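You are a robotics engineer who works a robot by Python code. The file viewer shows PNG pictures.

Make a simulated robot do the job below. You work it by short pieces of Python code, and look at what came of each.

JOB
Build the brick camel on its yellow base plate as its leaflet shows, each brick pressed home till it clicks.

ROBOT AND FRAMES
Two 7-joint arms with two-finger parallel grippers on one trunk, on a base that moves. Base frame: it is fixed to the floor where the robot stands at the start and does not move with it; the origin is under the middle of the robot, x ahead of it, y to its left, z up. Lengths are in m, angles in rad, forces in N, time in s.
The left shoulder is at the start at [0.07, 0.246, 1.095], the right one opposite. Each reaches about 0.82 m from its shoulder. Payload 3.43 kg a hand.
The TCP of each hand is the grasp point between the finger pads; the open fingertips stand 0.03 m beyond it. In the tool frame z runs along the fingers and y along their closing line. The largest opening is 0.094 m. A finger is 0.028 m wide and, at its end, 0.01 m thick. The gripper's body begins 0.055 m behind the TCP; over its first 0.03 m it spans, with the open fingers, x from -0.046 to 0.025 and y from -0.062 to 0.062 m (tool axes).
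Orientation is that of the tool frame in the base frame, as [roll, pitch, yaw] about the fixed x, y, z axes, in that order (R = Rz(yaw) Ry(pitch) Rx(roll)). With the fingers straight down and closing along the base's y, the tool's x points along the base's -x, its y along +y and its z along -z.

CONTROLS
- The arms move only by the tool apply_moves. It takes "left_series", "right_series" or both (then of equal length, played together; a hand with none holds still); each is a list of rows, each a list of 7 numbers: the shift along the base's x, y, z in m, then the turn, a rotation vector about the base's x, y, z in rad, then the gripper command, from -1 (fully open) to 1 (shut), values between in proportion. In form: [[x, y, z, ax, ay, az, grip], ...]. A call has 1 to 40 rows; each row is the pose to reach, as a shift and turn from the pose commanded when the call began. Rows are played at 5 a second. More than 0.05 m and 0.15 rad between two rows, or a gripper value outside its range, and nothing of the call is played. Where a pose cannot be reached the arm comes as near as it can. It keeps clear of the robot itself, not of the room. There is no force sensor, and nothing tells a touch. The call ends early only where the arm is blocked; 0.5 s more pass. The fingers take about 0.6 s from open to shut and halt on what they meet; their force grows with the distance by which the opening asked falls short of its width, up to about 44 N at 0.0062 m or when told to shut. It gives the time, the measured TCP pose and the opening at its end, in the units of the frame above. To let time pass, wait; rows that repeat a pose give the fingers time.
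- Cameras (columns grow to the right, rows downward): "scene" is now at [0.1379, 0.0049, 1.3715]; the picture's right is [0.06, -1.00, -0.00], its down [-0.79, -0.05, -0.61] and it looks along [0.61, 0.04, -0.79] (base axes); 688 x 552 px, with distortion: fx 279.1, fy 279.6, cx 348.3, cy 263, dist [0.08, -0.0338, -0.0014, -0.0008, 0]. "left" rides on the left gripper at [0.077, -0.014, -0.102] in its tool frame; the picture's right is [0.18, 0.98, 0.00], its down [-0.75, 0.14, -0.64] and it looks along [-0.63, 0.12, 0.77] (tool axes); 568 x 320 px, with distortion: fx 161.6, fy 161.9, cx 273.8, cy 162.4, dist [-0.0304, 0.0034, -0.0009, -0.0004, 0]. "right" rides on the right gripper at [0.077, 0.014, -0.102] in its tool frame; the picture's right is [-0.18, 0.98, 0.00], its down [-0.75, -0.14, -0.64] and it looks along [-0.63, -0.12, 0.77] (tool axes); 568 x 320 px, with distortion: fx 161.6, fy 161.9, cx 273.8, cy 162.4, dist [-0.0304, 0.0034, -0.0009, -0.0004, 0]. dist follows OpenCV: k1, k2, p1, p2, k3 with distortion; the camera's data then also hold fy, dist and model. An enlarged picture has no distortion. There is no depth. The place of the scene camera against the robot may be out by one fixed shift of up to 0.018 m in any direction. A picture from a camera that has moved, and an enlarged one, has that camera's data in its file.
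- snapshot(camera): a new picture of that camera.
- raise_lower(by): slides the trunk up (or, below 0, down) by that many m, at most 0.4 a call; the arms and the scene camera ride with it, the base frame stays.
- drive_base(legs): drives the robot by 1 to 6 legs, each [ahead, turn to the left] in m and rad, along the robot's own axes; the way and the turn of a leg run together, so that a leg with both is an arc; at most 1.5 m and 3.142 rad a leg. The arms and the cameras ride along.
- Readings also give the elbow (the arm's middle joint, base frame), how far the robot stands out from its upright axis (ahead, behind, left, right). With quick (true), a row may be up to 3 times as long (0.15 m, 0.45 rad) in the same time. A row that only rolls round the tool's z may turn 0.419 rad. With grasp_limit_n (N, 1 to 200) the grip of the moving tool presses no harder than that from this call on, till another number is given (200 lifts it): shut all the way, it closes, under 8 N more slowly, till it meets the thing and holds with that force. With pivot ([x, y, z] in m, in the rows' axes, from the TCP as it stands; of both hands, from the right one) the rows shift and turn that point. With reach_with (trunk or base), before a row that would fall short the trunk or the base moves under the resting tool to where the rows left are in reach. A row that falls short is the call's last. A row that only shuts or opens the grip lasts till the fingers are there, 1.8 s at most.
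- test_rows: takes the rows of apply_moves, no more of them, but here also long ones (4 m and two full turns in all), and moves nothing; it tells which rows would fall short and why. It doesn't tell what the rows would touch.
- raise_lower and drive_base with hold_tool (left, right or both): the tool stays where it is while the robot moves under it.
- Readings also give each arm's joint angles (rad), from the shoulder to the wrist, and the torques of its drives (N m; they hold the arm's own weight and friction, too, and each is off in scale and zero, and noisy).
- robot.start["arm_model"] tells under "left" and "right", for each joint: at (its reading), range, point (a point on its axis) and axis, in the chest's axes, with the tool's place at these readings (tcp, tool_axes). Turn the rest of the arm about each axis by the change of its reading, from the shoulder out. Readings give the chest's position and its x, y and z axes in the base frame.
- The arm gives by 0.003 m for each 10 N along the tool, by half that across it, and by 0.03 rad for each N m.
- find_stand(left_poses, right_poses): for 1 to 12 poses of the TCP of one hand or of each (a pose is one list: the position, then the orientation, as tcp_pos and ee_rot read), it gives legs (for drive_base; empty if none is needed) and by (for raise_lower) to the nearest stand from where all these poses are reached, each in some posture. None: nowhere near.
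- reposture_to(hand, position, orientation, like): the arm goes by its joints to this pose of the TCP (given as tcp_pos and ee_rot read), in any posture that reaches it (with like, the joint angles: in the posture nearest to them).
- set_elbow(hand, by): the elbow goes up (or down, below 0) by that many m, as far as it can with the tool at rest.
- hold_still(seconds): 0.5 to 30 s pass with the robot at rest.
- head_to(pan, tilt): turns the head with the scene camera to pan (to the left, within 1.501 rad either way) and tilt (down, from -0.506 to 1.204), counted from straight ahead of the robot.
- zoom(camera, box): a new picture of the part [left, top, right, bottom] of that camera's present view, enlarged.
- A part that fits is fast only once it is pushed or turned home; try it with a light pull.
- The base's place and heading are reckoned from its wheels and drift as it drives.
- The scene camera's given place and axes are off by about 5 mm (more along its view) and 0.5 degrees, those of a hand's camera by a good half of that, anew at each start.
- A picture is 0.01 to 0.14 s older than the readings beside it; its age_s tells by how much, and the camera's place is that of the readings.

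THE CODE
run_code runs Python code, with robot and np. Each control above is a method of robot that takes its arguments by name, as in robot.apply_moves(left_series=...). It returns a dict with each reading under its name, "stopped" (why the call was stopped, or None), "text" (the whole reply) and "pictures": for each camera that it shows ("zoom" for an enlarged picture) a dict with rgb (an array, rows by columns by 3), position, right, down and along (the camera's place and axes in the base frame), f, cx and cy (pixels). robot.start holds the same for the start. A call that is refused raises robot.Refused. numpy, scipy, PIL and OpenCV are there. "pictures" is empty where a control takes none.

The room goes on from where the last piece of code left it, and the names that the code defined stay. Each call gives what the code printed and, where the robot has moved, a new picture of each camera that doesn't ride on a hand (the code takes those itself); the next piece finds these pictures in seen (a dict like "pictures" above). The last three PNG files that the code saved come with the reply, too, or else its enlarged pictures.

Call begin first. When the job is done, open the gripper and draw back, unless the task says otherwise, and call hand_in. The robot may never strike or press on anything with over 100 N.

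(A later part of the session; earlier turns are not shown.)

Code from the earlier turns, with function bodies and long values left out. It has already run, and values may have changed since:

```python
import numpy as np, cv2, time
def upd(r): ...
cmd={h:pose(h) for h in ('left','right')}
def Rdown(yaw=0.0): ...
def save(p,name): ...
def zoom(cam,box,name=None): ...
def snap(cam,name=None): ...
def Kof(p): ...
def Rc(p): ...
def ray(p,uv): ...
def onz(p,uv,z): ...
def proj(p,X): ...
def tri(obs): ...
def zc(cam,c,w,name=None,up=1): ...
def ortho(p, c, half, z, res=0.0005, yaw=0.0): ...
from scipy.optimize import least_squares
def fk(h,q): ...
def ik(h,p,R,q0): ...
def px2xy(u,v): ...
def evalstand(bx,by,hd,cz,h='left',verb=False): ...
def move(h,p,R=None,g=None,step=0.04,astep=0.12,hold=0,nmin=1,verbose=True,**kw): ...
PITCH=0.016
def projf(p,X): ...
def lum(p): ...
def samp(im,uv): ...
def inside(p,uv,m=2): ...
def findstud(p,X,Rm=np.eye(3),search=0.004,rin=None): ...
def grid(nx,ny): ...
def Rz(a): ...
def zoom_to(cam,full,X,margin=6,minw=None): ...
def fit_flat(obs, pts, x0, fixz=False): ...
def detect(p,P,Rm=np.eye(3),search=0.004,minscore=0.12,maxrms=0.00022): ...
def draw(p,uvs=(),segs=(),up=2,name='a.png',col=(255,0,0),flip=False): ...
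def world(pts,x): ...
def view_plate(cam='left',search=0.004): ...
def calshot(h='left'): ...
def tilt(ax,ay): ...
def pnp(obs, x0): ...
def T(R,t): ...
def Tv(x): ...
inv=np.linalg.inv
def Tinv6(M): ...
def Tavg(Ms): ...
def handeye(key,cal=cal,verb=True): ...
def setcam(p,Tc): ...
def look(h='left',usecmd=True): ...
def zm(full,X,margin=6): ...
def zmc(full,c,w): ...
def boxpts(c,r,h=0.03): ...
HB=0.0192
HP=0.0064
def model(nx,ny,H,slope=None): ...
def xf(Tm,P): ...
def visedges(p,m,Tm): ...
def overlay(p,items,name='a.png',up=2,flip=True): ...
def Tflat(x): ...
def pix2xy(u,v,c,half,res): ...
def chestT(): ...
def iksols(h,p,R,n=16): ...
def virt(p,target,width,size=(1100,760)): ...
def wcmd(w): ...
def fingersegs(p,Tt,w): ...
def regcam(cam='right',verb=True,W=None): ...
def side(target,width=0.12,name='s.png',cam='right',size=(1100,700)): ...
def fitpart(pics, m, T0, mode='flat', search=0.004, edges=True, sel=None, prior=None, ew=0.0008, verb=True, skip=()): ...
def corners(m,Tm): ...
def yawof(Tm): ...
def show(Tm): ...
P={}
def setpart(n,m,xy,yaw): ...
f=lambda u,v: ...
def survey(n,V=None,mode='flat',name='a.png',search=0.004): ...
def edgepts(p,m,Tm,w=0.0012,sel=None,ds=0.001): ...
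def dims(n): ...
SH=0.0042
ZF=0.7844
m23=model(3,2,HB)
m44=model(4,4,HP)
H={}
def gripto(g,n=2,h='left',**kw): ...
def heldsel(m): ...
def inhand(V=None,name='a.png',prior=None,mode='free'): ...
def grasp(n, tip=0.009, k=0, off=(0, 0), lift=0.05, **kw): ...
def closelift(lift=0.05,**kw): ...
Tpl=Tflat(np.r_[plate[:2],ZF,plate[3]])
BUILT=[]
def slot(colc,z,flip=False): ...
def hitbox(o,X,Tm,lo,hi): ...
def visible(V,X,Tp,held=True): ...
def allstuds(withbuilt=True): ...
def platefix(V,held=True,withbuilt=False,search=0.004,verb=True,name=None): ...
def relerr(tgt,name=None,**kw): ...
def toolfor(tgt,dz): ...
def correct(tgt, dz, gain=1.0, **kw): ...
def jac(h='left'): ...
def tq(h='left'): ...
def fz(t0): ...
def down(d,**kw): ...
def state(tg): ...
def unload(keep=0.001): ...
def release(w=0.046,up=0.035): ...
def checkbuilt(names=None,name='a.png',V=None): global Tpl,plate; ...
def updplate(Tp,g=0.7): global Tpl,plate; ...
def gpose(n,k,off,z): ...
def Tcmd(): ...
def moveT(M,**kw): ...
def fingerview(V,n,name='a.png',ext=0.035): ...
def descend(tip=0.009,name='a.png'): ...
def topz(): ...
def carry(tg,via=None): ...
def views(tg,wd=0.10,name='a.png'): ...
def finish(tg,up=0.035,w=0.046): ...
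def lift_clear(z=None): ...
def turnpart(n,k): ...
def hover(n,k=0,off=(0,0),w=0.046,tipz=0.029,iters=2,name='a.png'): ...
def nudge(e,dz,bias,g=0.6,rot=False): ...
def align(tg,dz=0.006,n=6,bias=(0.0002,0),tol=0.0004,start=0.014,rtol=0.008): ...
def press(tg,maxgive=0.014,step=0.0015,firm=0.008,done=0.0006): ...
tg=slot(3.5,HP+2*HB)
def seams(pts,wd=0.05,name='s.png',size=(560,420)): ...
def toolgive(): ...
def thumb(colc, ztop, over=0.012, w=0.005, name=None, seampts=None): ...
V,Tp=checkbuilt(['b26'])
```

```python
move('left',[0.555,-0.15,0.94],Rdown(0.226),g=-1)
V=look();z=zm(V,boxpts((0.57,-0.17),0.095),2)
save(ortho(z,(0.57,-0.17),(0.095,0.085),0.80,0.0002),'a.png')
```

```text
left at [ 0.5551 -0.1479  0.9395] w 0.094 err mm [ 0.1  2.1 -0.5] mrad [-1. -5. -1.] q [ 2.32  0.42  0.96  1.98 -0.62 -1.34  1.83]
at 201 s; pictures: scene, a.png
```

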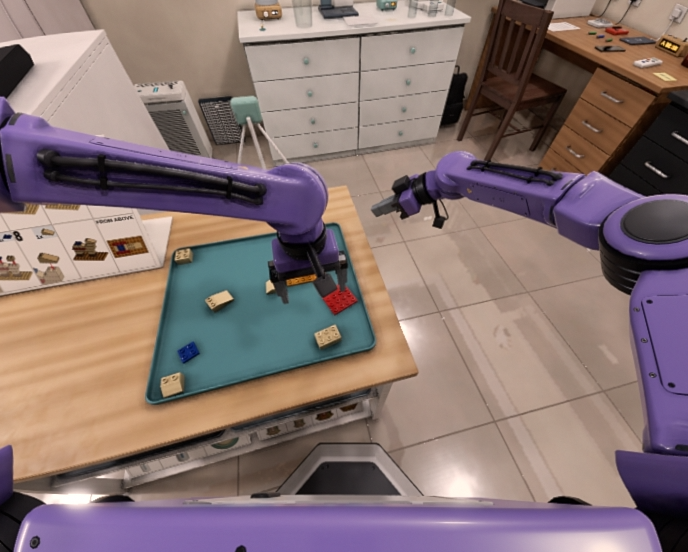

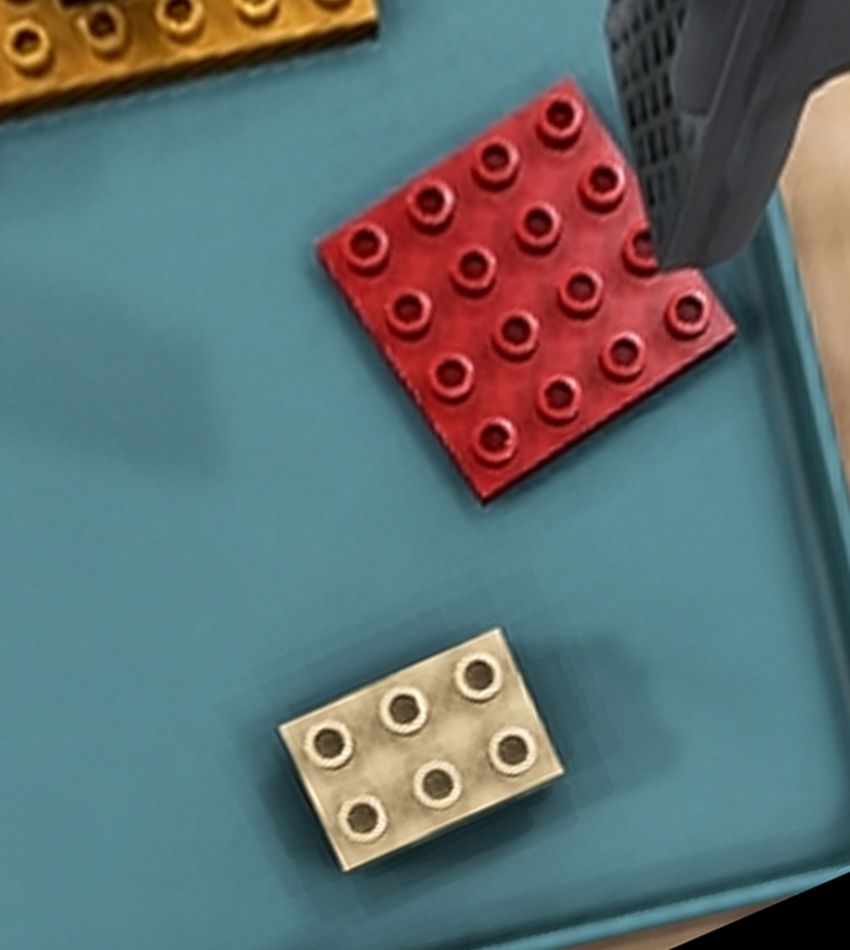

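```python
def guess(n,m,z,uv,c,half,res,zo,yaw):
    X=np.r_[pix2xy(uv[0],uv[1],c,half,res),zo];o=z['position'];zs=ZF+m['H']+SH;X=o+(X-o)*(zs-o[2])/(zo-o[2])
    cs=m['studs'].mean(0);setpart(n,m,X[:2]-(Rz(yaw)@cs)[:2],yaw)
guess('b23',m23,z,(421,748),(0.57,-0.17),(0.095,0.085),0.0002,0.80,-1.147)
guess('red',m44,z,(528,279),(0.57,-0.17),(0.095,0.085),0.0002,0.80,-0.985)
survey('b23',V,name=None);survey('red',V,name=None)
hover('b23',off=(-0.008,0),w=0.044);descend(0.009,name='c.png');closelift()
tg=slot(6,HP+3*HB);carry(tg);e=align(tg);views(tg,0.12)
```

```text
fit: studs 6 rms 0.049 edge pts 241 med 0.058
b23 (array([ 0.5147, -0.1691,  0.7844]), array([ 0.    ,  0.    , -1.1458]))
   fit: studs 16 rms 0.092 edge pts 384 med 0.144
red (array([ 0.6126, -0.1905,  0.7844]), array([ 0.    ,  0.    , -0.9853]))
   fit: studs 6 rms 0.025 edge pts 225 med 0.047
b23 (array([ 0.5151, -0.1698,  0.7844]), array([ 0.   ,  0.   , -1.145]))
   fit: studs 6 rms 0.050 edge pts 225 med 0.046
b23 (array([ 0.5149, -0.1702,  0.7844]), array([ 0.    ,  0.    , -1.1451]))
   hover err (tool) mm/mrad [-1.3 -0.4  0.4 -1.8  1.8 -0.3]
   fit: studs 6 rms 0.066 edge pts 225 med 0.067
b23 (array([ 0.5147, -0.1694,  0.7844]), array([ 0.    ,  0.    , -1.1464]))
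   hover err (tool) mm/mrad [-0.2  0.1  0.  -0.3  1.   0.3]
   fit: studs 6 rms 0.122 edge pts 225 med 0.164
b23 (array([ 0.5151, -0.1694,  0.7844]), array([ 0.    ,  0.    , -1.1479]))
   at grip err (tool) mm/mrad [ 0.9  0.5  0.1 -1.4  1.6  2.2]
left at [ 0.5117 -0.1633  0.8226] w 0.0305 err mm [-0.3  0.2 -0.4] mrad [-4.  3. -1.] q [ 1.86  0.47  1.11  2.08 -1.11 -1.37  0.8 ]  
   fit: studs 6 rms 0.051 edge pts 92 med 0.031
   in hand (mm, ahead/left/up of TCP) [  7.89   0.26 -40.24] rot mrad [ 1.9  0.7 -0.7]
left at [ 0.5112 -0.1626  0.8735] w 0.0305 err mm [-0.8  0.9  0.5] mrad [-6.  3.  1.] q [ 1.95  0.5   1.18  2.11 -0.96 -1.46  0.79]  
   fit: studs 6 rms 0.061 edge pts 92 med 0.033
   in hand (mm, ahead/left/up of TCP) [  7.89   0.25 -40.24] rot mrad [ 1.7  2.  -0.9]
left at [ 0.7509 -0.0919  0.9187] w 0.0305 err mm [-1.  -0.2  0.9] mrad [-4. -3. -3.] q [ 1.96  0.3   0.98  1.17 -0.57 -1.57  1.38]  
cmdz 0.9026 | slot mm [-1.22  0.63 14.39] mrad [ -5. -11.  -2.] | hand [  7.8   0.1 -40.1] [-1. -4. -0.] | give [-1.5  0.6  0.2] | F [0. 0. 0.] | pl [ 0.1 -0.3 -0.5]
cmdz 0.8943 | slot mm [0.21 0.71 6.13] mrad [-1. -4.  7.] | hand [  7.9   0.2 -40.1] [ 1. -4. -0.] | give [-1.3  1.1  0.4] | F [ 2.5 -1.1 -1. ] | pl [-0.4 -0.4 -0.8]
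cmdz 0.8942 | slot mm [ 0.25 -0.26  5.77] mrad [-1. -2.  6.] | hand [  7.9   0.2 -40.1] [ 1. -4. -0.] | give [-1.   0.5  0.1] | F [ 4.  -1.5 -1.3] | pl [-0.5 -0.9 -0.2]
at 216 s; pictures: scene, b.png, s.png, a.png
```

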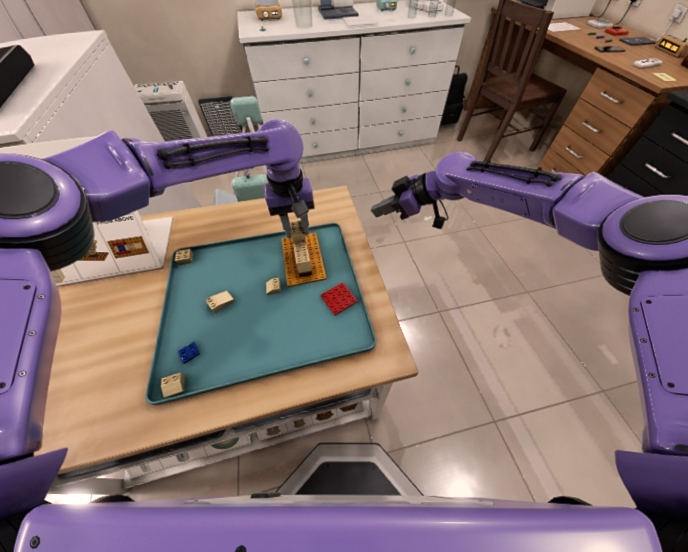

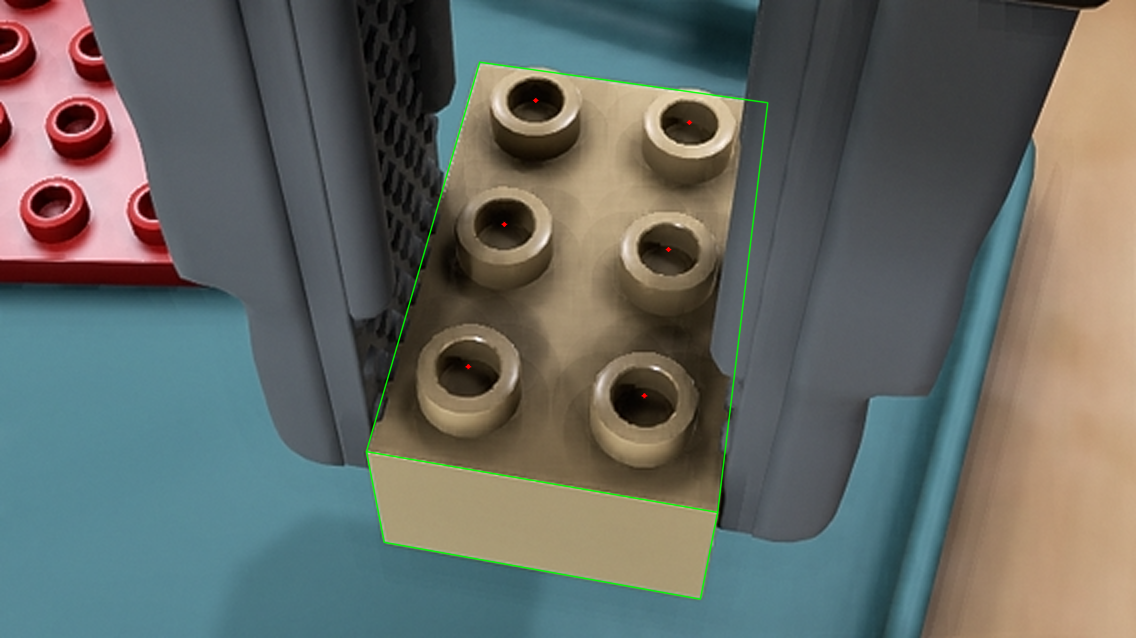

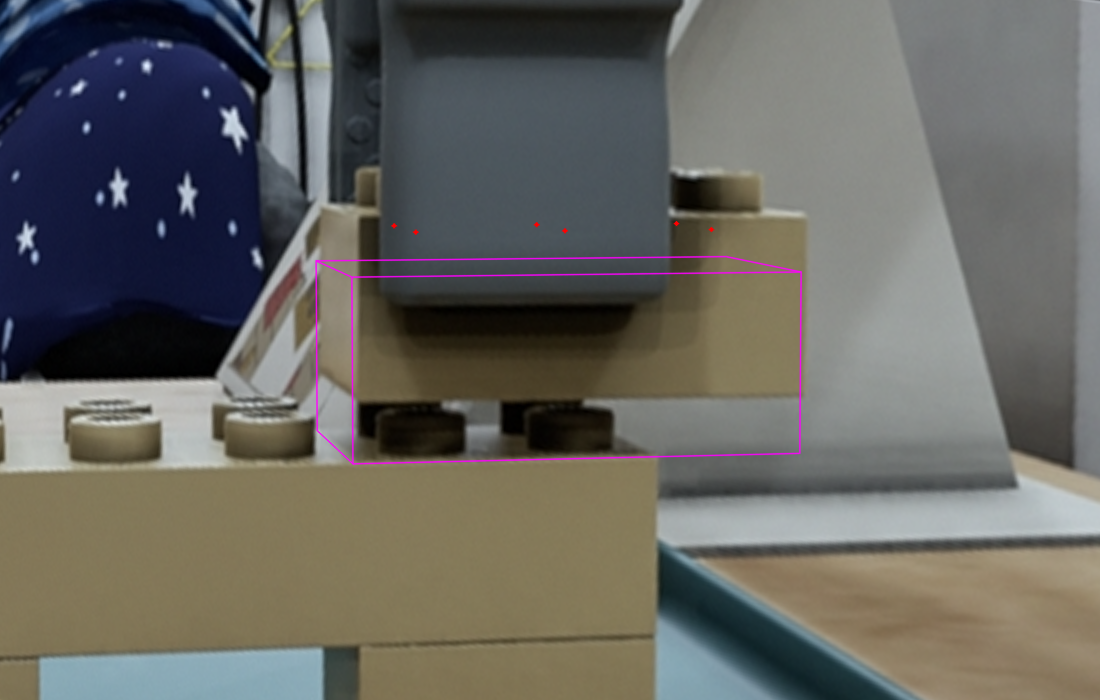

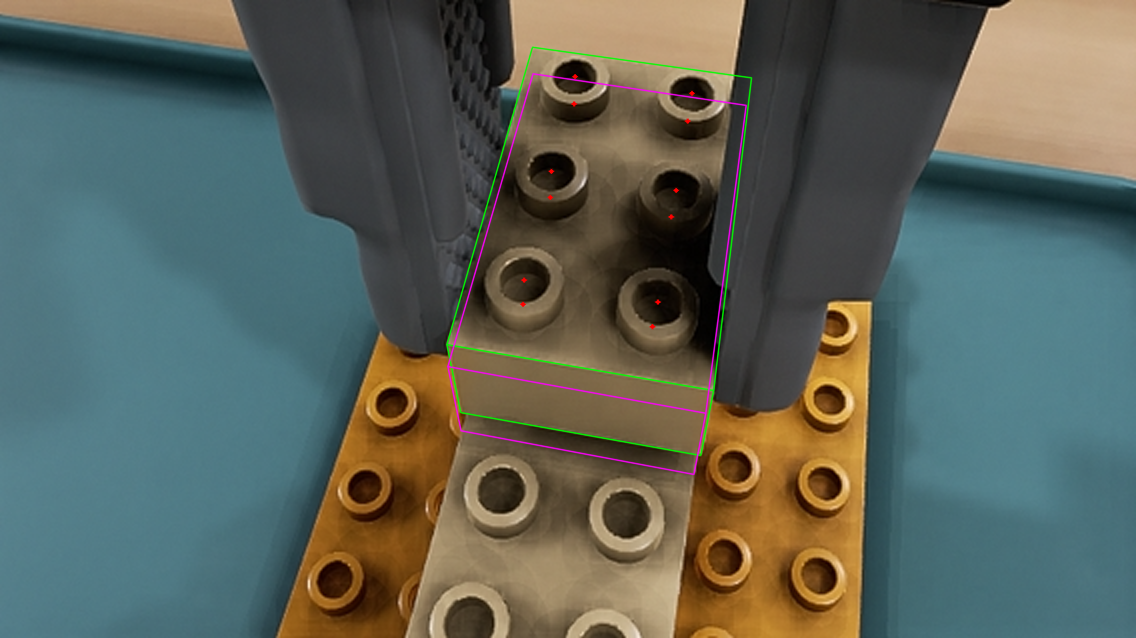

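```python
if press(tg,firm=0.010): finish(tg)
q=side(xf(Tpl,[0.0,0,0.06]),0.13,'s.png')
```

```text
cmdz 0.8927 | slot mm [ 0.47 -0.18  4.49] mrad [-1. -3.  6.] | hand [  7.9   0.2 -40.1] [ 1. -4. -0.] | give [-0.8  0.6  0.4] | F [-1.1  0.1  0.4] | pl [-0.1 -1.2 -0.3]
cmdz 0.8912 | slot mm [0.35 0.06 3.17] mrad [-1. -5.  4.] | hand [  7.9   0.2 -40.2] [ 2. -5. -0.] | give [-1.1  0.9  0.6] | F [-0.7 -0.5 -1.9] | pl [-1.3 -0.6 -0. ]
cmdz 0.8897 | slot mm [0.39 0.04 2.96] mrad [-0. -5.  4.] | hand [  7.9   0.2 -40.2] [ 2. -5. -0.] | give [-1.1  0.8  1.9] | F [-0.8 -0.4 -3.6] | pl [-1.4 -0.6 -0.3]
cmdz 0.8882 | slot mm [0.39 0.07 2.84] mrad [-2. -5.  4.] | hand [  7.9   0.2 -40.2] [ 1. -5. -0.] | give [-1.1  0.9  3.3] | F [-1.4 -0.4 -5.1] | pl [-1.4 -0.6 -0.2]
cmdz 0.8867 | slot mm [0.43 0.02 2.55] mrad [-2. -6.  5.] | hand [  7.9   0.2 -40.2] [ 1. -5. -0.] | give [-1.1  0.8  4.5] | F [-1.1 -0.9 -8.6] | pl [-0.9  0.5  1.5]
cmdz 0.8852 | slot mm [0.44 0.08 2.31] mrad [-4. -7.  4.] | hand [  7.9   0.2 -40.2] [ 2. -5. -0.] | give [-1.1  1.   5.7] | F [-5.7  2.3 -8.2] | pl [-0.9  0.6  1.8]
cmdz 0.8837 | slot mm [0.12 0.05 0.05] mrad [-3. -3.  5.] | hand [  7.6   0.2 -39.9] [ 2. -0.  0.] | give [-1.2  0.9  4.7] | F [-6.   2.2 -6.4] | pl [-0.6 -0.1  1.1]
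cmdz 0.8783 | slot mm [ 0.23  0.05 -0.08] mrad [-3. -6.  5.] | hand [  7.7   0.2 -39.9] [ 1. -2.  0.] | give [-1.2  0.9  9.9] | F [ -3.7   0.6 -15.9] | pl [-0.6 -0.1  1. ]
seated
cmdz 0.8872 | slot mm [0.14 0.06 0.02] mrad [-0. -4.  5.] | hand [  7.7   0.2 -39.9] [ 2. -1.  0.] | give [-1.2  0.9  1.1] | F [-3.5  2.   0.7] | pl [-0.7 -0.3 -0.4]
   plate: studs 31 of 31 med 0.023 outl 0 off mm/mrad [ 0.4 -0.1  0.   0.6  0.8 -0.5]
   fit: studs 6 rms 0.021 edge pts 225 med 0.034
b23 vs slot mm [-0.13 -0.02  0.13] mrad [-2.  4.  5.]
at 223 s; pictures: scene, a.png, s.png
```

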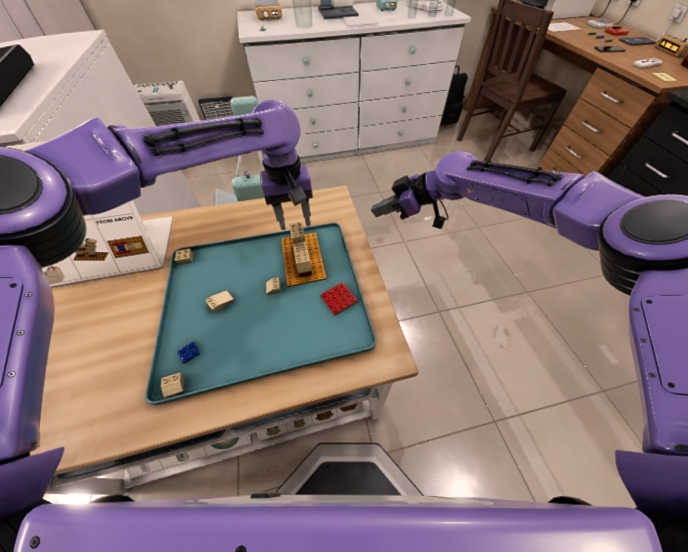

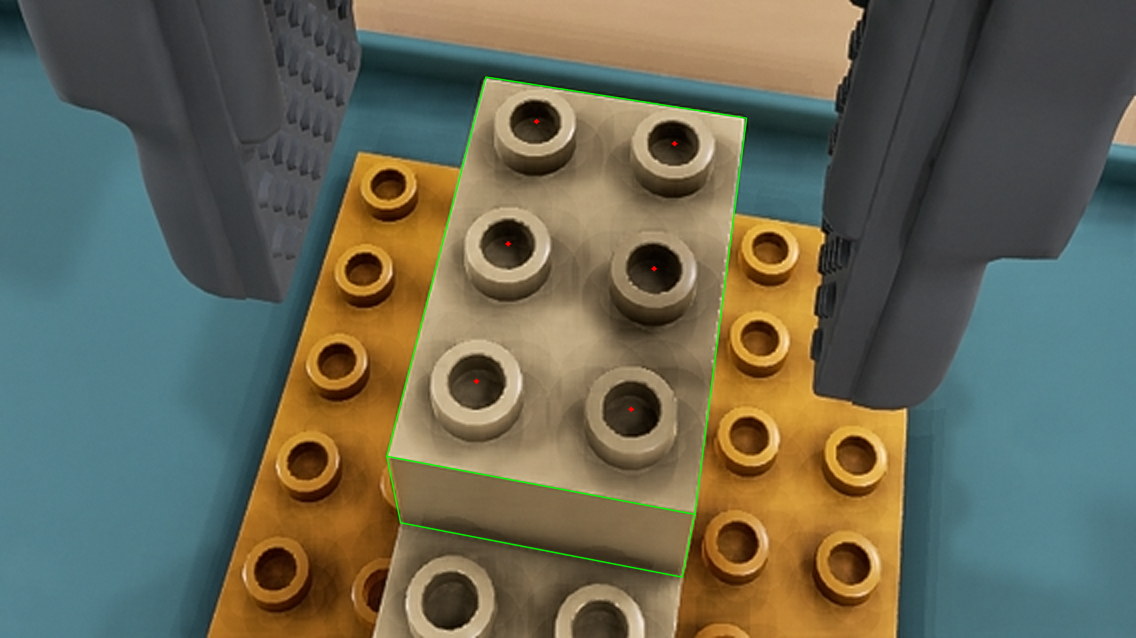

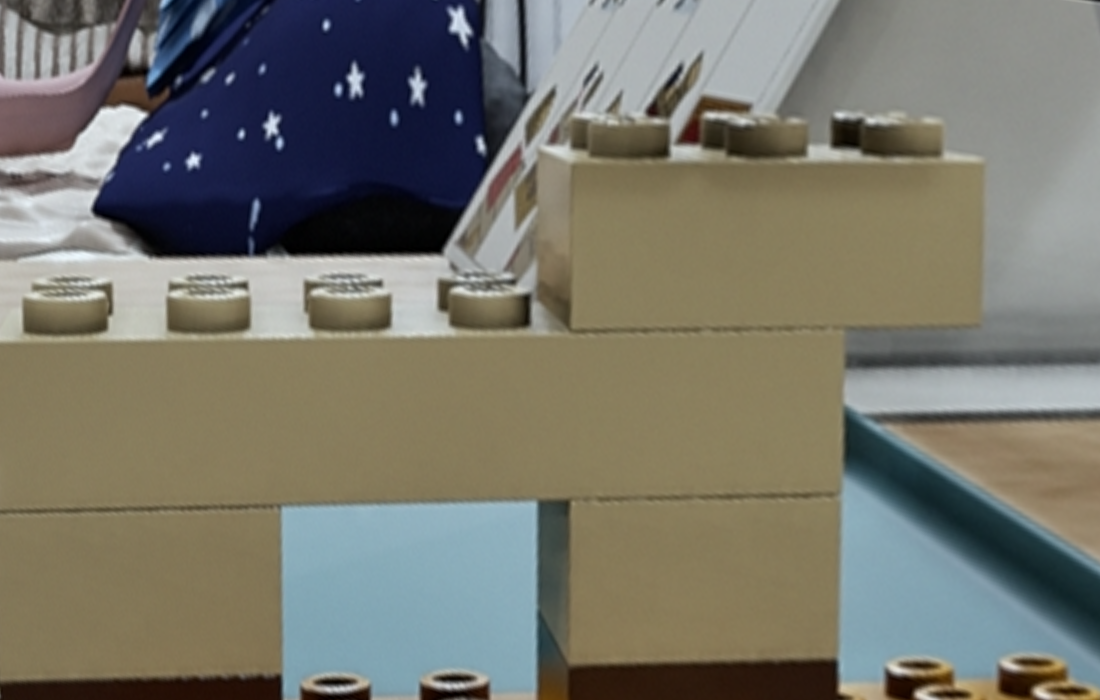

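```python
def platefix(V,held=True,withbuilt=True,search=0.003,verb=True,name=None):
    A=allstuds(withbuilt);vis=visible(V,xf(Tpl,A),Tpl,held)
    for n,m,Tm in BUILT:
        q=xf(inv(Tm),A);vis&=~((np.abs(q[:,0])<m['a'])&(np.abs(q[:,1])<m['b'])&(np.abs(q[:,2]-SH)<0.001))
    A=A[vis];W=xf(Tpl,A);uv=projf(V,W);order=np.argsort(uv[:,1]);ng=3 if len(A)>12 else 2
    obs=[]
    for grp in np.array_split(order,ng):
        z=zm(V,W[grp],10);ii,uv,rr=detect(z,W,search=search,minscore=0.25,maxrms=0.00013)
        if len(ii): obs.append((z,ii,uv))
    wt=np.where(A[:,2]>0.02,0.5,1.0)
    def f(x):
        M=Tpl@Tv(x);r=np.concatenate([((projf(p,xf(M,A[ii]))-uv)*(wt[ii]*((W[ii]-p['position'])@p['along'])/p['f']*1000)[:,None]).ravel() for p,ii,uv in obs])
        return np.r_[r,(x[3:5]-[0,0.002])*20,x[2]*30]
    s=least_squares(f,np.zeros(6),loss='soft_l1',f_scale=0.2,x_scale=1e-3)
    s=least_squares(f,s.x,loss='cauchy',f_scale=0.1,x_scale=1e-3)
    H['nst']=len(set(np.concatenate([o[1] for o in obs])))
    if verb: print('   plate: studs',H['nst'],'of',len(A),'med %.3f'%np.median(np.abs(s.fun)),'outl',int((np.abs(s.fun)>0.3).sum()),'off mm/mrad',np.round(s.x*1000,1))
    return Tpl@Tv(s.x)
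hover('red',w=0.074,tipz=0.018);survey('red',mode='flatz',name=None);descend(0.001,name='c.png')
q=side(P['red']['T'][:3,3]+[0,0,0.01],0.12,'s.png')
```

```text
fit: studs 16 rms 0.033 edge pts 327 med 0.051
red (array([ 0.6128, -0.1906,  0.7844]), array([ 0.    ,  0.    , -0.9841]))
   fit: studs 16 rms 0.045 edge pts 327 med 0.075
red (array([ 0.6133, -0.191 ,  0.7844]), array([ 0.    ,  0.    , -0.9838]))
   hover err (tool) mm/mrad [-1.5 -0.1  0.8  3.   0.7 -1. ]
   fit: studs 16 rms 0.041 edge pts 327 med 0.061
red (array([ 0.6139, -0.1904,  0.7844]), array([ 0.    ,  0.    , -0.9855]))
   hover err (tool) mm/mrad [-0.8 -0.3 -0.3 -5.   1.   0.6]
   fit: studs 16 rms 0.036 edge pts 327 med 0.062
red (array([ 0.6139, -0.1904,  0.7845]), array([ 0.    ,  0.    , -0.9855]))
   fit: studs 16 rms 0.055 edge pts 327 med 0.078
red (array([ 0.6136, -0.1909,  0.7844]), array([ 0.    ,  0.    , -0.9853]))
   at grip err (tool) mm/mrad [-0.2  0.6  0.  -4.2  0.9  0.1]
at 231 s; pictures: scene, a.png, c.png, s.png
```

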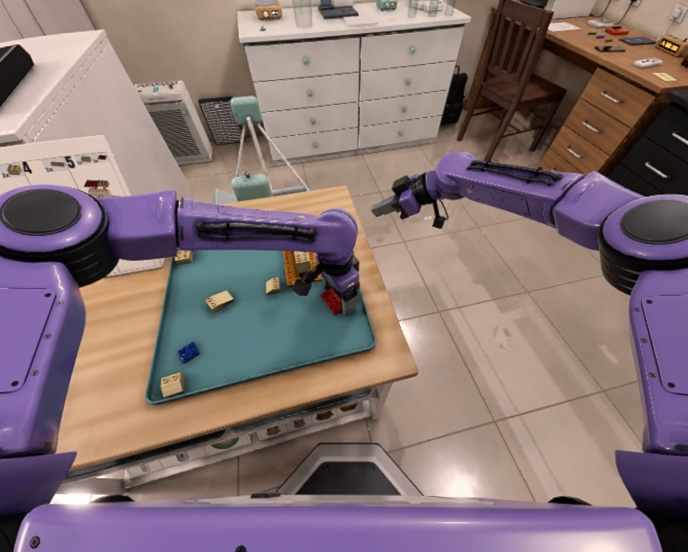

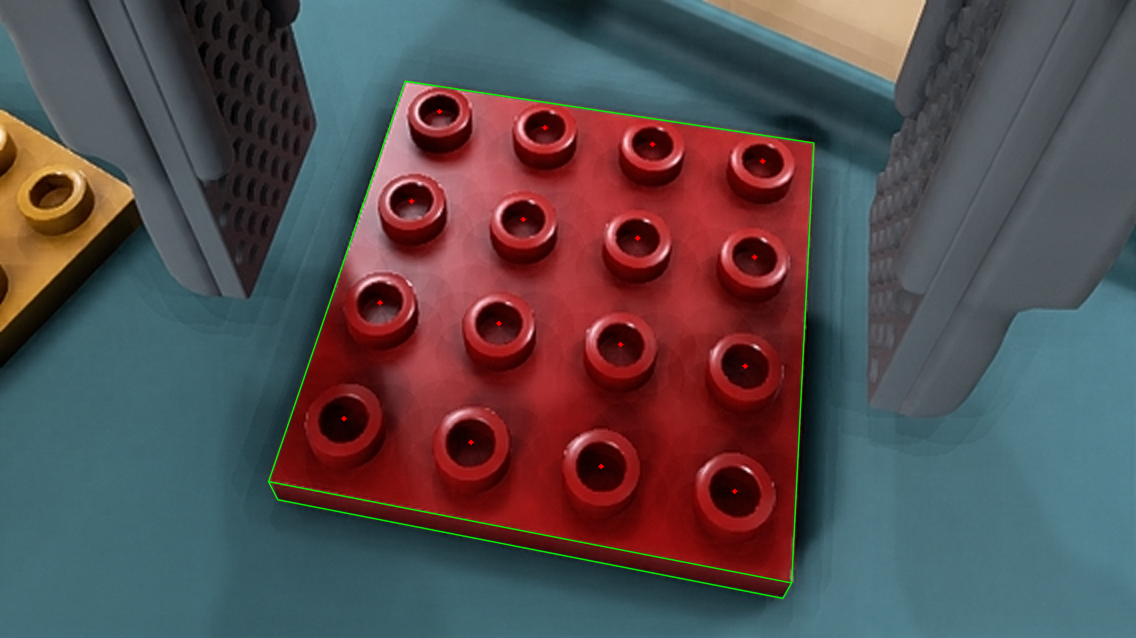

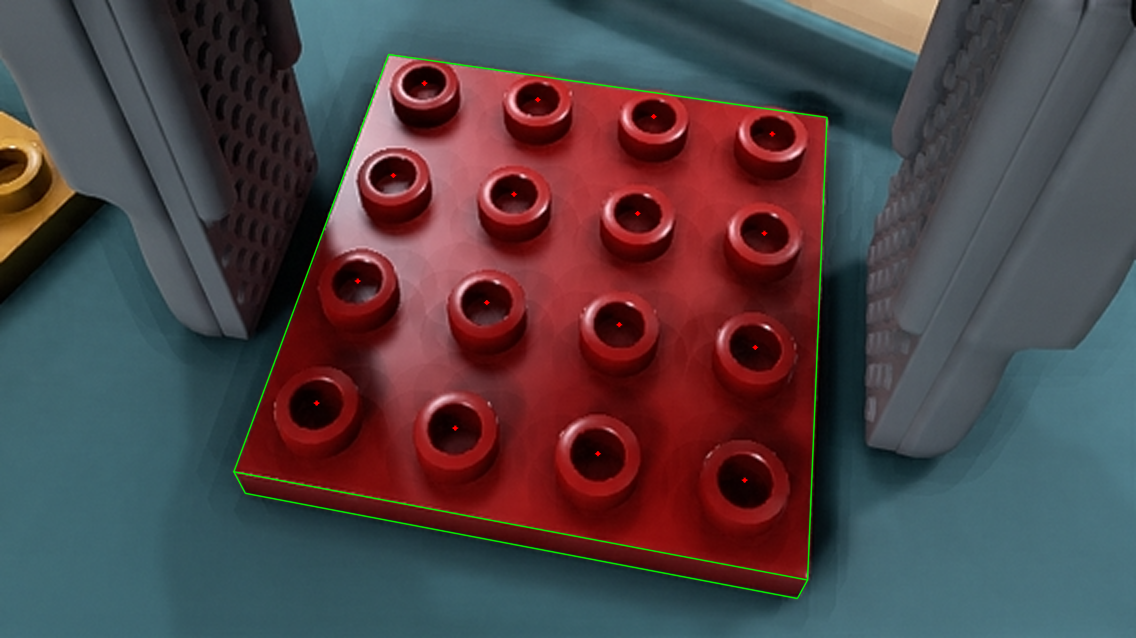

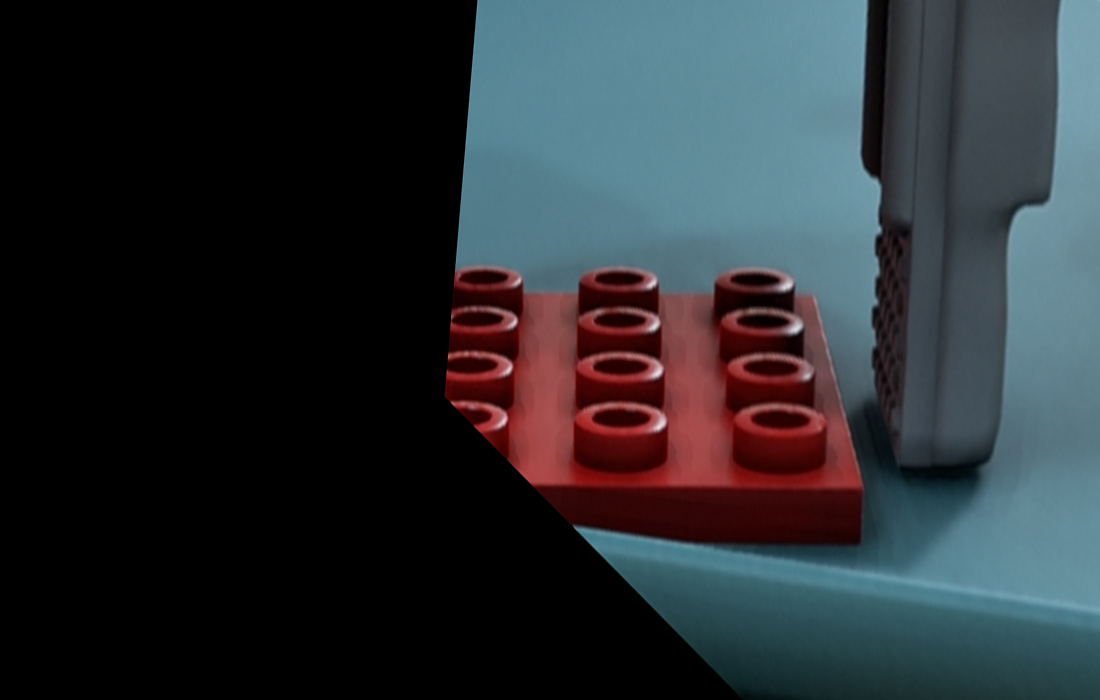

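```python
closelift();tg=slot(2.5,HP+3*HB);carry(tg@T(np.eye(3),[-0.003,0,0]))
e=align(tg,dz=0.027,bias=(-0.003,0),start=None,n=2,tol=0.0008,rtol=0.006);print(H['nst'])
e=align(tg,dz=0.0075,bias=(-0.0025,0),start=None,n=3,tol=0.0006,rtol=0.006);print(H['nst'])
views(tg,0.12)
```

```text
left at [ 0.6131 -0.1914  0.8153] w 0.0626 err mm [-0.3  0.2  0.5] mrad [-4.  2. -2.] q [ 1.76  0.31  1.14  1.64 -1.   -1.41  0.69]  
   fit: studs 16 rms 0.040 edge pts 189 med 0.083
   in hand (mm, ahead/left/up of TCP) [  0.04   0.19 -30.93] rot mrad [ 2.9 -2.3  0.1]
left at [ 0.6107 -0.1907  0.8656] w 0.0626 err mm [-2.7  0.9  0.8] mrad [-4.  2. -2.] q [ 1.86  0.33  1.18  1.67 -0.88 -1.49  0.7 ]  
   fit: studs 16 rms 0.052 edge pts 189 med 0.083
   in hand (mm, ahead/left/up of TCP) [  0.13   0.23 -31.02] rot mrad [ 4.5 -1.2  0.2]
left at [ 0.701  -0.1031  0.9279] w 0.0626 err mm [-1.3 -0.3  0.1] mrad [ 5. -4. -1.] q [ 2.08  0.38  0.95  1.44 -0.59 -1.5   1.5 ]  
cmdz 0.9278 | slot mm [-4.03  0.54 48.33] mrad [ 2. -9. -2.] | hand [  0.1   0.1 -31. ] [ 3. -3.  0.] | give [-1.3  0.2 -0.1] | F [0. 0. 0.] | pl [-1.1 -0.4  1.4]
cmdz 0.9065 | slot mm [-2.21 -0.1  27.7 ] mrad [-4. -0.  0.] | hand [  0.1   0.2 -31. ] [ 3. -3.  1.] | give [-0.2  0.4  0.6] | F [ 1.1 -1.  -1.3] | pl [-0.1 -0.6  0.6]
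12
cmdz 0.9065 | slot mm [-2.21 -0.12 27.7 ] mrad [-5. -0.  0.] | hand [  0.1   0.1 -31. ] [ 3. -3.  0.] | give [-0.2  0.4  0.6] | F [0. 0. 0.] | pl [-0.  -0.6  0.6]
cmdz 0.8863 | slot mm [-2.55 -0.83  7.23] mrad [-2. -1.  0.] | hand [  0.2   0.2 -31.1] [ 3. -4.  0.] | give [-0.1 -0.5  0.4] | F [-2.   1.1  0.9] | pl [-0.6 -0.2 -0.8]
cmdz 0.8866 | slot mm [-2.86 -0.79  7.05] mrad [-1. -1.  1.] | hand [  0.1   0.2 -31. ] [ 4. -4.  1.] | give [-0.4 -1.  -0.1] | F [-2.6  2.5  2.5] | pl [-0.6 -0.2 -0.8]
cmdz 0.8870 | slot mm [-2.5  -0.2   7.74] mrad [-2. -1.  1.] | hand [  0.2   0.1 -31.1] [ 4. -4.  0.] | give [-0.3 -0.7  0.2] | F [-3.8  3.2  3.6] | pl [-1.  -0.9 -1.1]
13
at 240 s; pictures: scene, b.png, s.png, a.png
```

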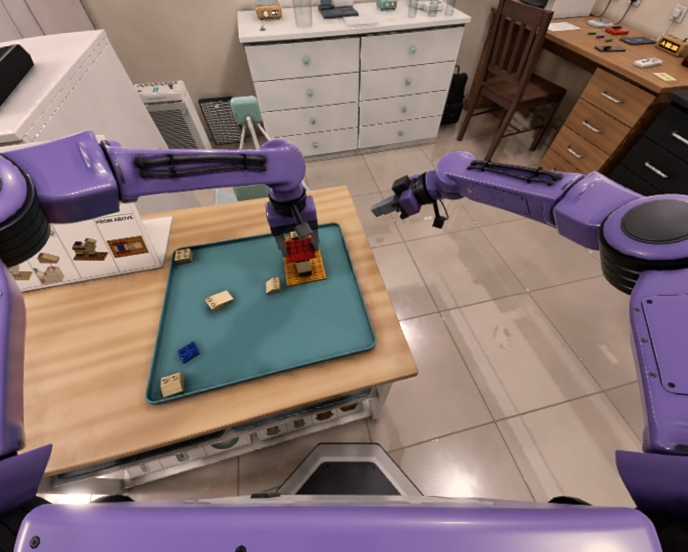

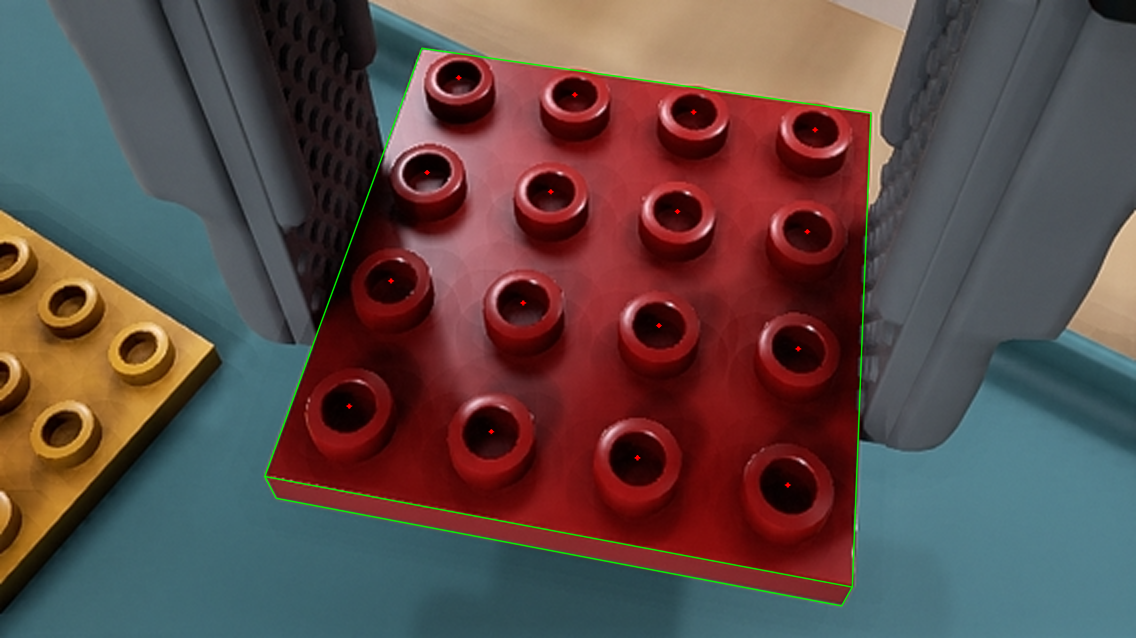

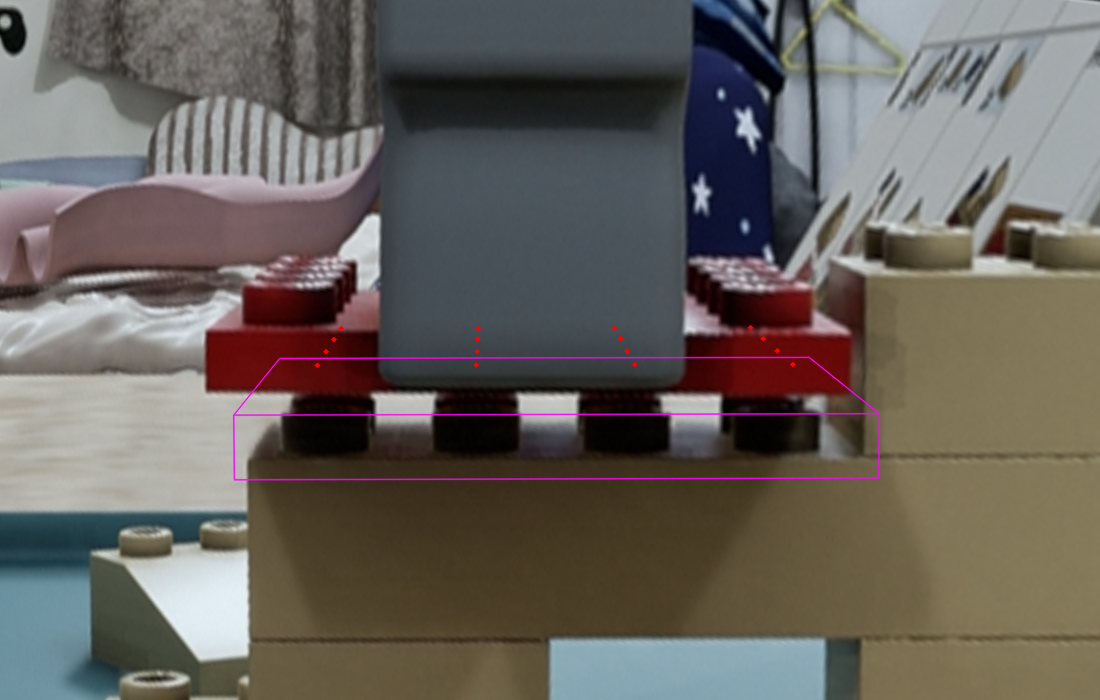

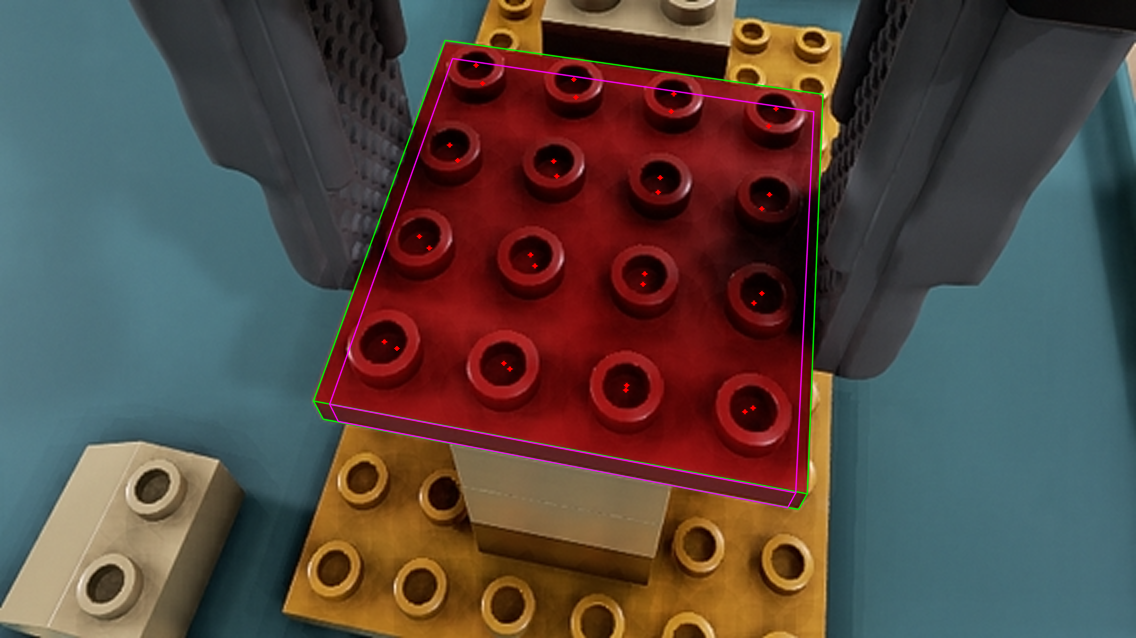

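```python
e=align(tg,dz=0.006,bias=(-0.0001,0),start=None,n=6,tol=0.0004)
if np.abs(e[:2]).max()<0.0007: ok=press(tg,maxgive=0.016,firm=0.013)
q=side(xf(Tpl,[-0.02,0,0.065]),0.11,'s.png')
```

```text
cmdz 0.8870 | slot mm [-2.5  -0.18  7.74] mrad [-2. -1.  1.] | hand [  0.1   0.2 -31. ] [ 4. -4.  1.] | give [-0.3 -0.7  0.2] | F [0. 0. 0.] | pl [-1.  -0.9 -1.2]
cmdz 0.8853 | slot mm [-1.21  0.92  6.68] mrad [-2. -0.  1.] | hand [  0.1   0.1 -31. ] [ 3. -3.  0.] | give [-0.8  0.2  0.8] | F [ 4.4 -3.1 -3.3] | pl [-1.   0.4 -0.5]
cmdz 0.8846 | slot mm [-1.02  0.86  5.71] mrad [-2.  0.  1.] | hand [  0.1   0.1 -31. ] [ 4. -3.  1.] | give [-1.2  0.5  0.5] | F [ 4.1 -3.1 -3.3] | pl [ 0.1  0.3 -2. ]
cmdz 0.8849 | slot mm [-0.86  0.82  5.2 ] mrad [-2. -2.  1.] | hand [  0.1   0.1 -31. ] [ 3. -3.  0.] | give [-1.7  0.8 -0.3] | F [ 2.6 -2.2 -2.5] | pl [-0.   0.4 -2. ]
cmdz 0.8857 | slot mm [-0.16 -0.41  5.87] mrad [-1. -1.  1.] | hand [  0.1   0.1 -31. ] [ 3. -3.  0.] | give [-1.2  0.  -0.4] | F [ 5.3 -3.5 -4.1] | pl [-1.   0.7 -1.5]
cmdz 0.8858 | slot mm [-0.09 -0.47  5.95] mrad [-2. -2.  1.] | hand [  0.1   0.2 -31. ] [ 4. -3.  1.] | give [-1.1 -0.2 -0.4] | F [ 2.2 -1.7 -1.8] | pl [-1.   0.9 -1.5]
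cmdz 0.8858 | slot mm [-0.15  0.22  6.63] mrad [-2. -0.  2.] | hand [  0.1   0.1 -31. ] [ 4. -3.  0.] | give [-1.2  0.2  0.2] | F [ 2.3 -1.6 -1.7] | pl [-0.9  0.7 -0.9]
cmdz 0.8843 | slot mm [-0.05  0.32  5.25] mrad [-1. -1.  2.] | hand [  0.1   0.2 -31. ] [ 4. -3.  1.] | give [-1.2  0.3  0.3] | F [ 1.3 -1.2 -1.6] | pl [-0.4 -0.2 -0. ]
cmdz 0.8828 | slot mm [-0.19  0.5   3.93] mrad [-2. -1.  1.] | hand [  0.1   0.2 -31. ] [ 4. -3.  1.] | give [-1.3  0.5  0.5] | F [ 2.  -2.2 -1.6] | pl [ 0.   0.4 -0.1]
cmdz 0.8813 | slot mm [ 0.21 -0.19  3.18] mrad [-2. -3.  2.] | hand [  0.1   0.2 -31. ] [ 4. -3.  1.] | give [-0.8 -0.1  1.3] | F [-4.7  2.1 -0.5] | pl [-1.5  0.2 -0.9]
cmdz 0.8798 | slot mm [ 0.2  -0.16  3.05] mrad [-3. -3.  1.] | hand [  0.1   0.2 -31. ] [ 3. -3.  1.] | give [-0.9 -0.   2.7] | F [ 0.5 -1.4 -6.8] | pl [-1.6  0.3 -0.7]
cmdz 0.8783 | slot mm [ 0.22 -0.22  2.95] mrad [-2. -4.  2.] | hand [  0.1   0.2 -31. ] [ 4. -3.  1.] | give [-0.9 -0.2  4.1] | F [-1.1 -0.8 -5.7] | pl [-1.6  0.4 -0.3]
cmdz 0.8768 | slot mm [ 0.21 -0.23  2.84] mrad [-3. -5.  2.] | hand [  0.1   0.2 -31. ] [ 3. -3.  1.] | give [-0.9 -0.1  5.4] | F [  1.7  -2.1 -11.4] | pl [-1.7  0.4 -0.3]
cmdz 0.8753 | slot mm [ 0.23 -0.2   2.78] mrad [-2. -6.  1.] | hand [  0.1   0.2 -31. ] [ 4. -3.  1.] | give [-0.9 -0.1  6.9] | F [  0.5  -2.3 -12.8] | pl [-1.4  0.9 -1.9]
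cmdz 0.8738 | slot mm [ 0.24 -0.21  2.68] mrad [-3. -6.  1.] | hand [  0.1   0.2 -31. ] [ 3. -3.  1.] | give [-0.9 -0.1  8.3] | F [  1.1  -2.9 -17.1] | pl [-1.2  0.7 -1.9]
cmdz 0.8723 | slot mm [ 0.22 -0.21  2.59] mrad [-3. -8.  1.] | hand [  0.1   0.2 -31. ] [ 3. -3.  1.] | give [-1.  -0.1  9.7] | F [  1.2  -2.9 -20.8] | pl [-1.3  0.4 -1.5]
cmdz 0.8708 | slot mm [ 0.23 -0.25  2.53] mrad [-4. -8.  2.] | hand [  0.1   0.2 -31. ] [ 3. -3.  0.] | give [-1.  -0.2 11.1] | F [  0.7  -3.1 -22.7] | pl [-1.3  0.4 -1.7]
cmdz 0.8693 | slot mm [ 0.24 -0.24  2.43] mrad [-4. -9.  2.] | hand [  0.1   0.2 -31. ] [ 3. -3.  1.] | give [-1.  -0.1 12.5] | F [ -0.1  -3.2 -23. ] | pl [-1.3  0.4 -1.7]
cmdz 0.8678 | slot mm [ 0.25 -0.35 -0.45] mrad [-2. -8.  1.] | hand [  0.1   0.2 -31. ] [ 3. -2.  0.] | give [-0.9 -0.3 11.1] | F [ -3.   -0.9 -18.8] | pl [-1.1  0.7 -1. ]
cmdz 0.8660 | slot mm [ 0.23 -0.28 -0.38] mrad [-2. -7.  1.] | hand [  0.2   0.2 -31. ] [ 3. -2.  0.] | give [-1.  -0.2 13.1] | F [  0.5  -3.7 -24.6] | pl [-1.1  0.7 -1. ]
seated
at 249 s; pictures: scene, s.png
```

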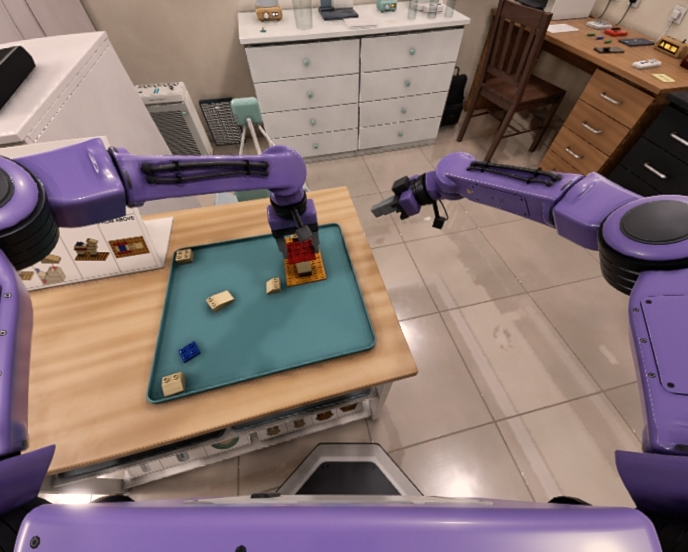

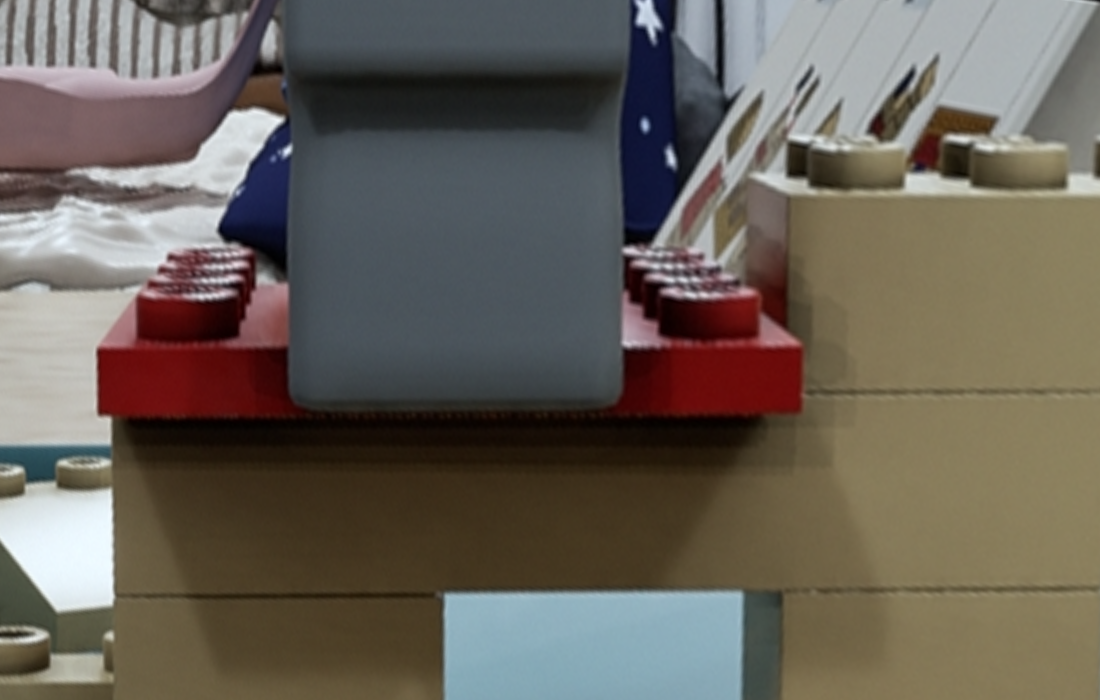

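```python
finish(tg,w=0.078)
lift_clear()
move('left',[0.63,0.03,0.94],Rdown(0.226),g=-1)
V=look();z=zm(V,boxpts((0.625,0.025),0.085),2)
save(ortho(z,(0.625,0.025),(0.06,0.10),0.8078,0.0002),'b.png')
```

```text
cmdz 0.8781 | slot mm [ 0.23 -0.23 -0.35] mrad [-2. -6.  1.] | hand [  0.1   0.2 -31. ] [ 4. -2.  1.] | give [-1.  -0.2  1. ] | F [-0.9  0.1 -0.2] | pl [-0.9  0.5  0.5]
   plate: studs 35 of 35 med 0.019 outl 0 off mm/mrad [-0.8  0.1 -0.5 -0.2  1.9  0.8]
   fit: studs 16 rms 0.044 edge pts 326 med 0.046
red vs slot mm [ 0.22 -0.05 -0.44] mrad [-4. -2.  0.]
left at [0.6296 0.0291 0.9395] w 0.0935 err mm [-0.4 -0.9 -0.5] mrad [-6. -3. -5.] q [ 2.3   0.86  0.84  1.87 -0.71 -1.57  1.48]
at 255 s; pictures: scene, a.png, b.png
```

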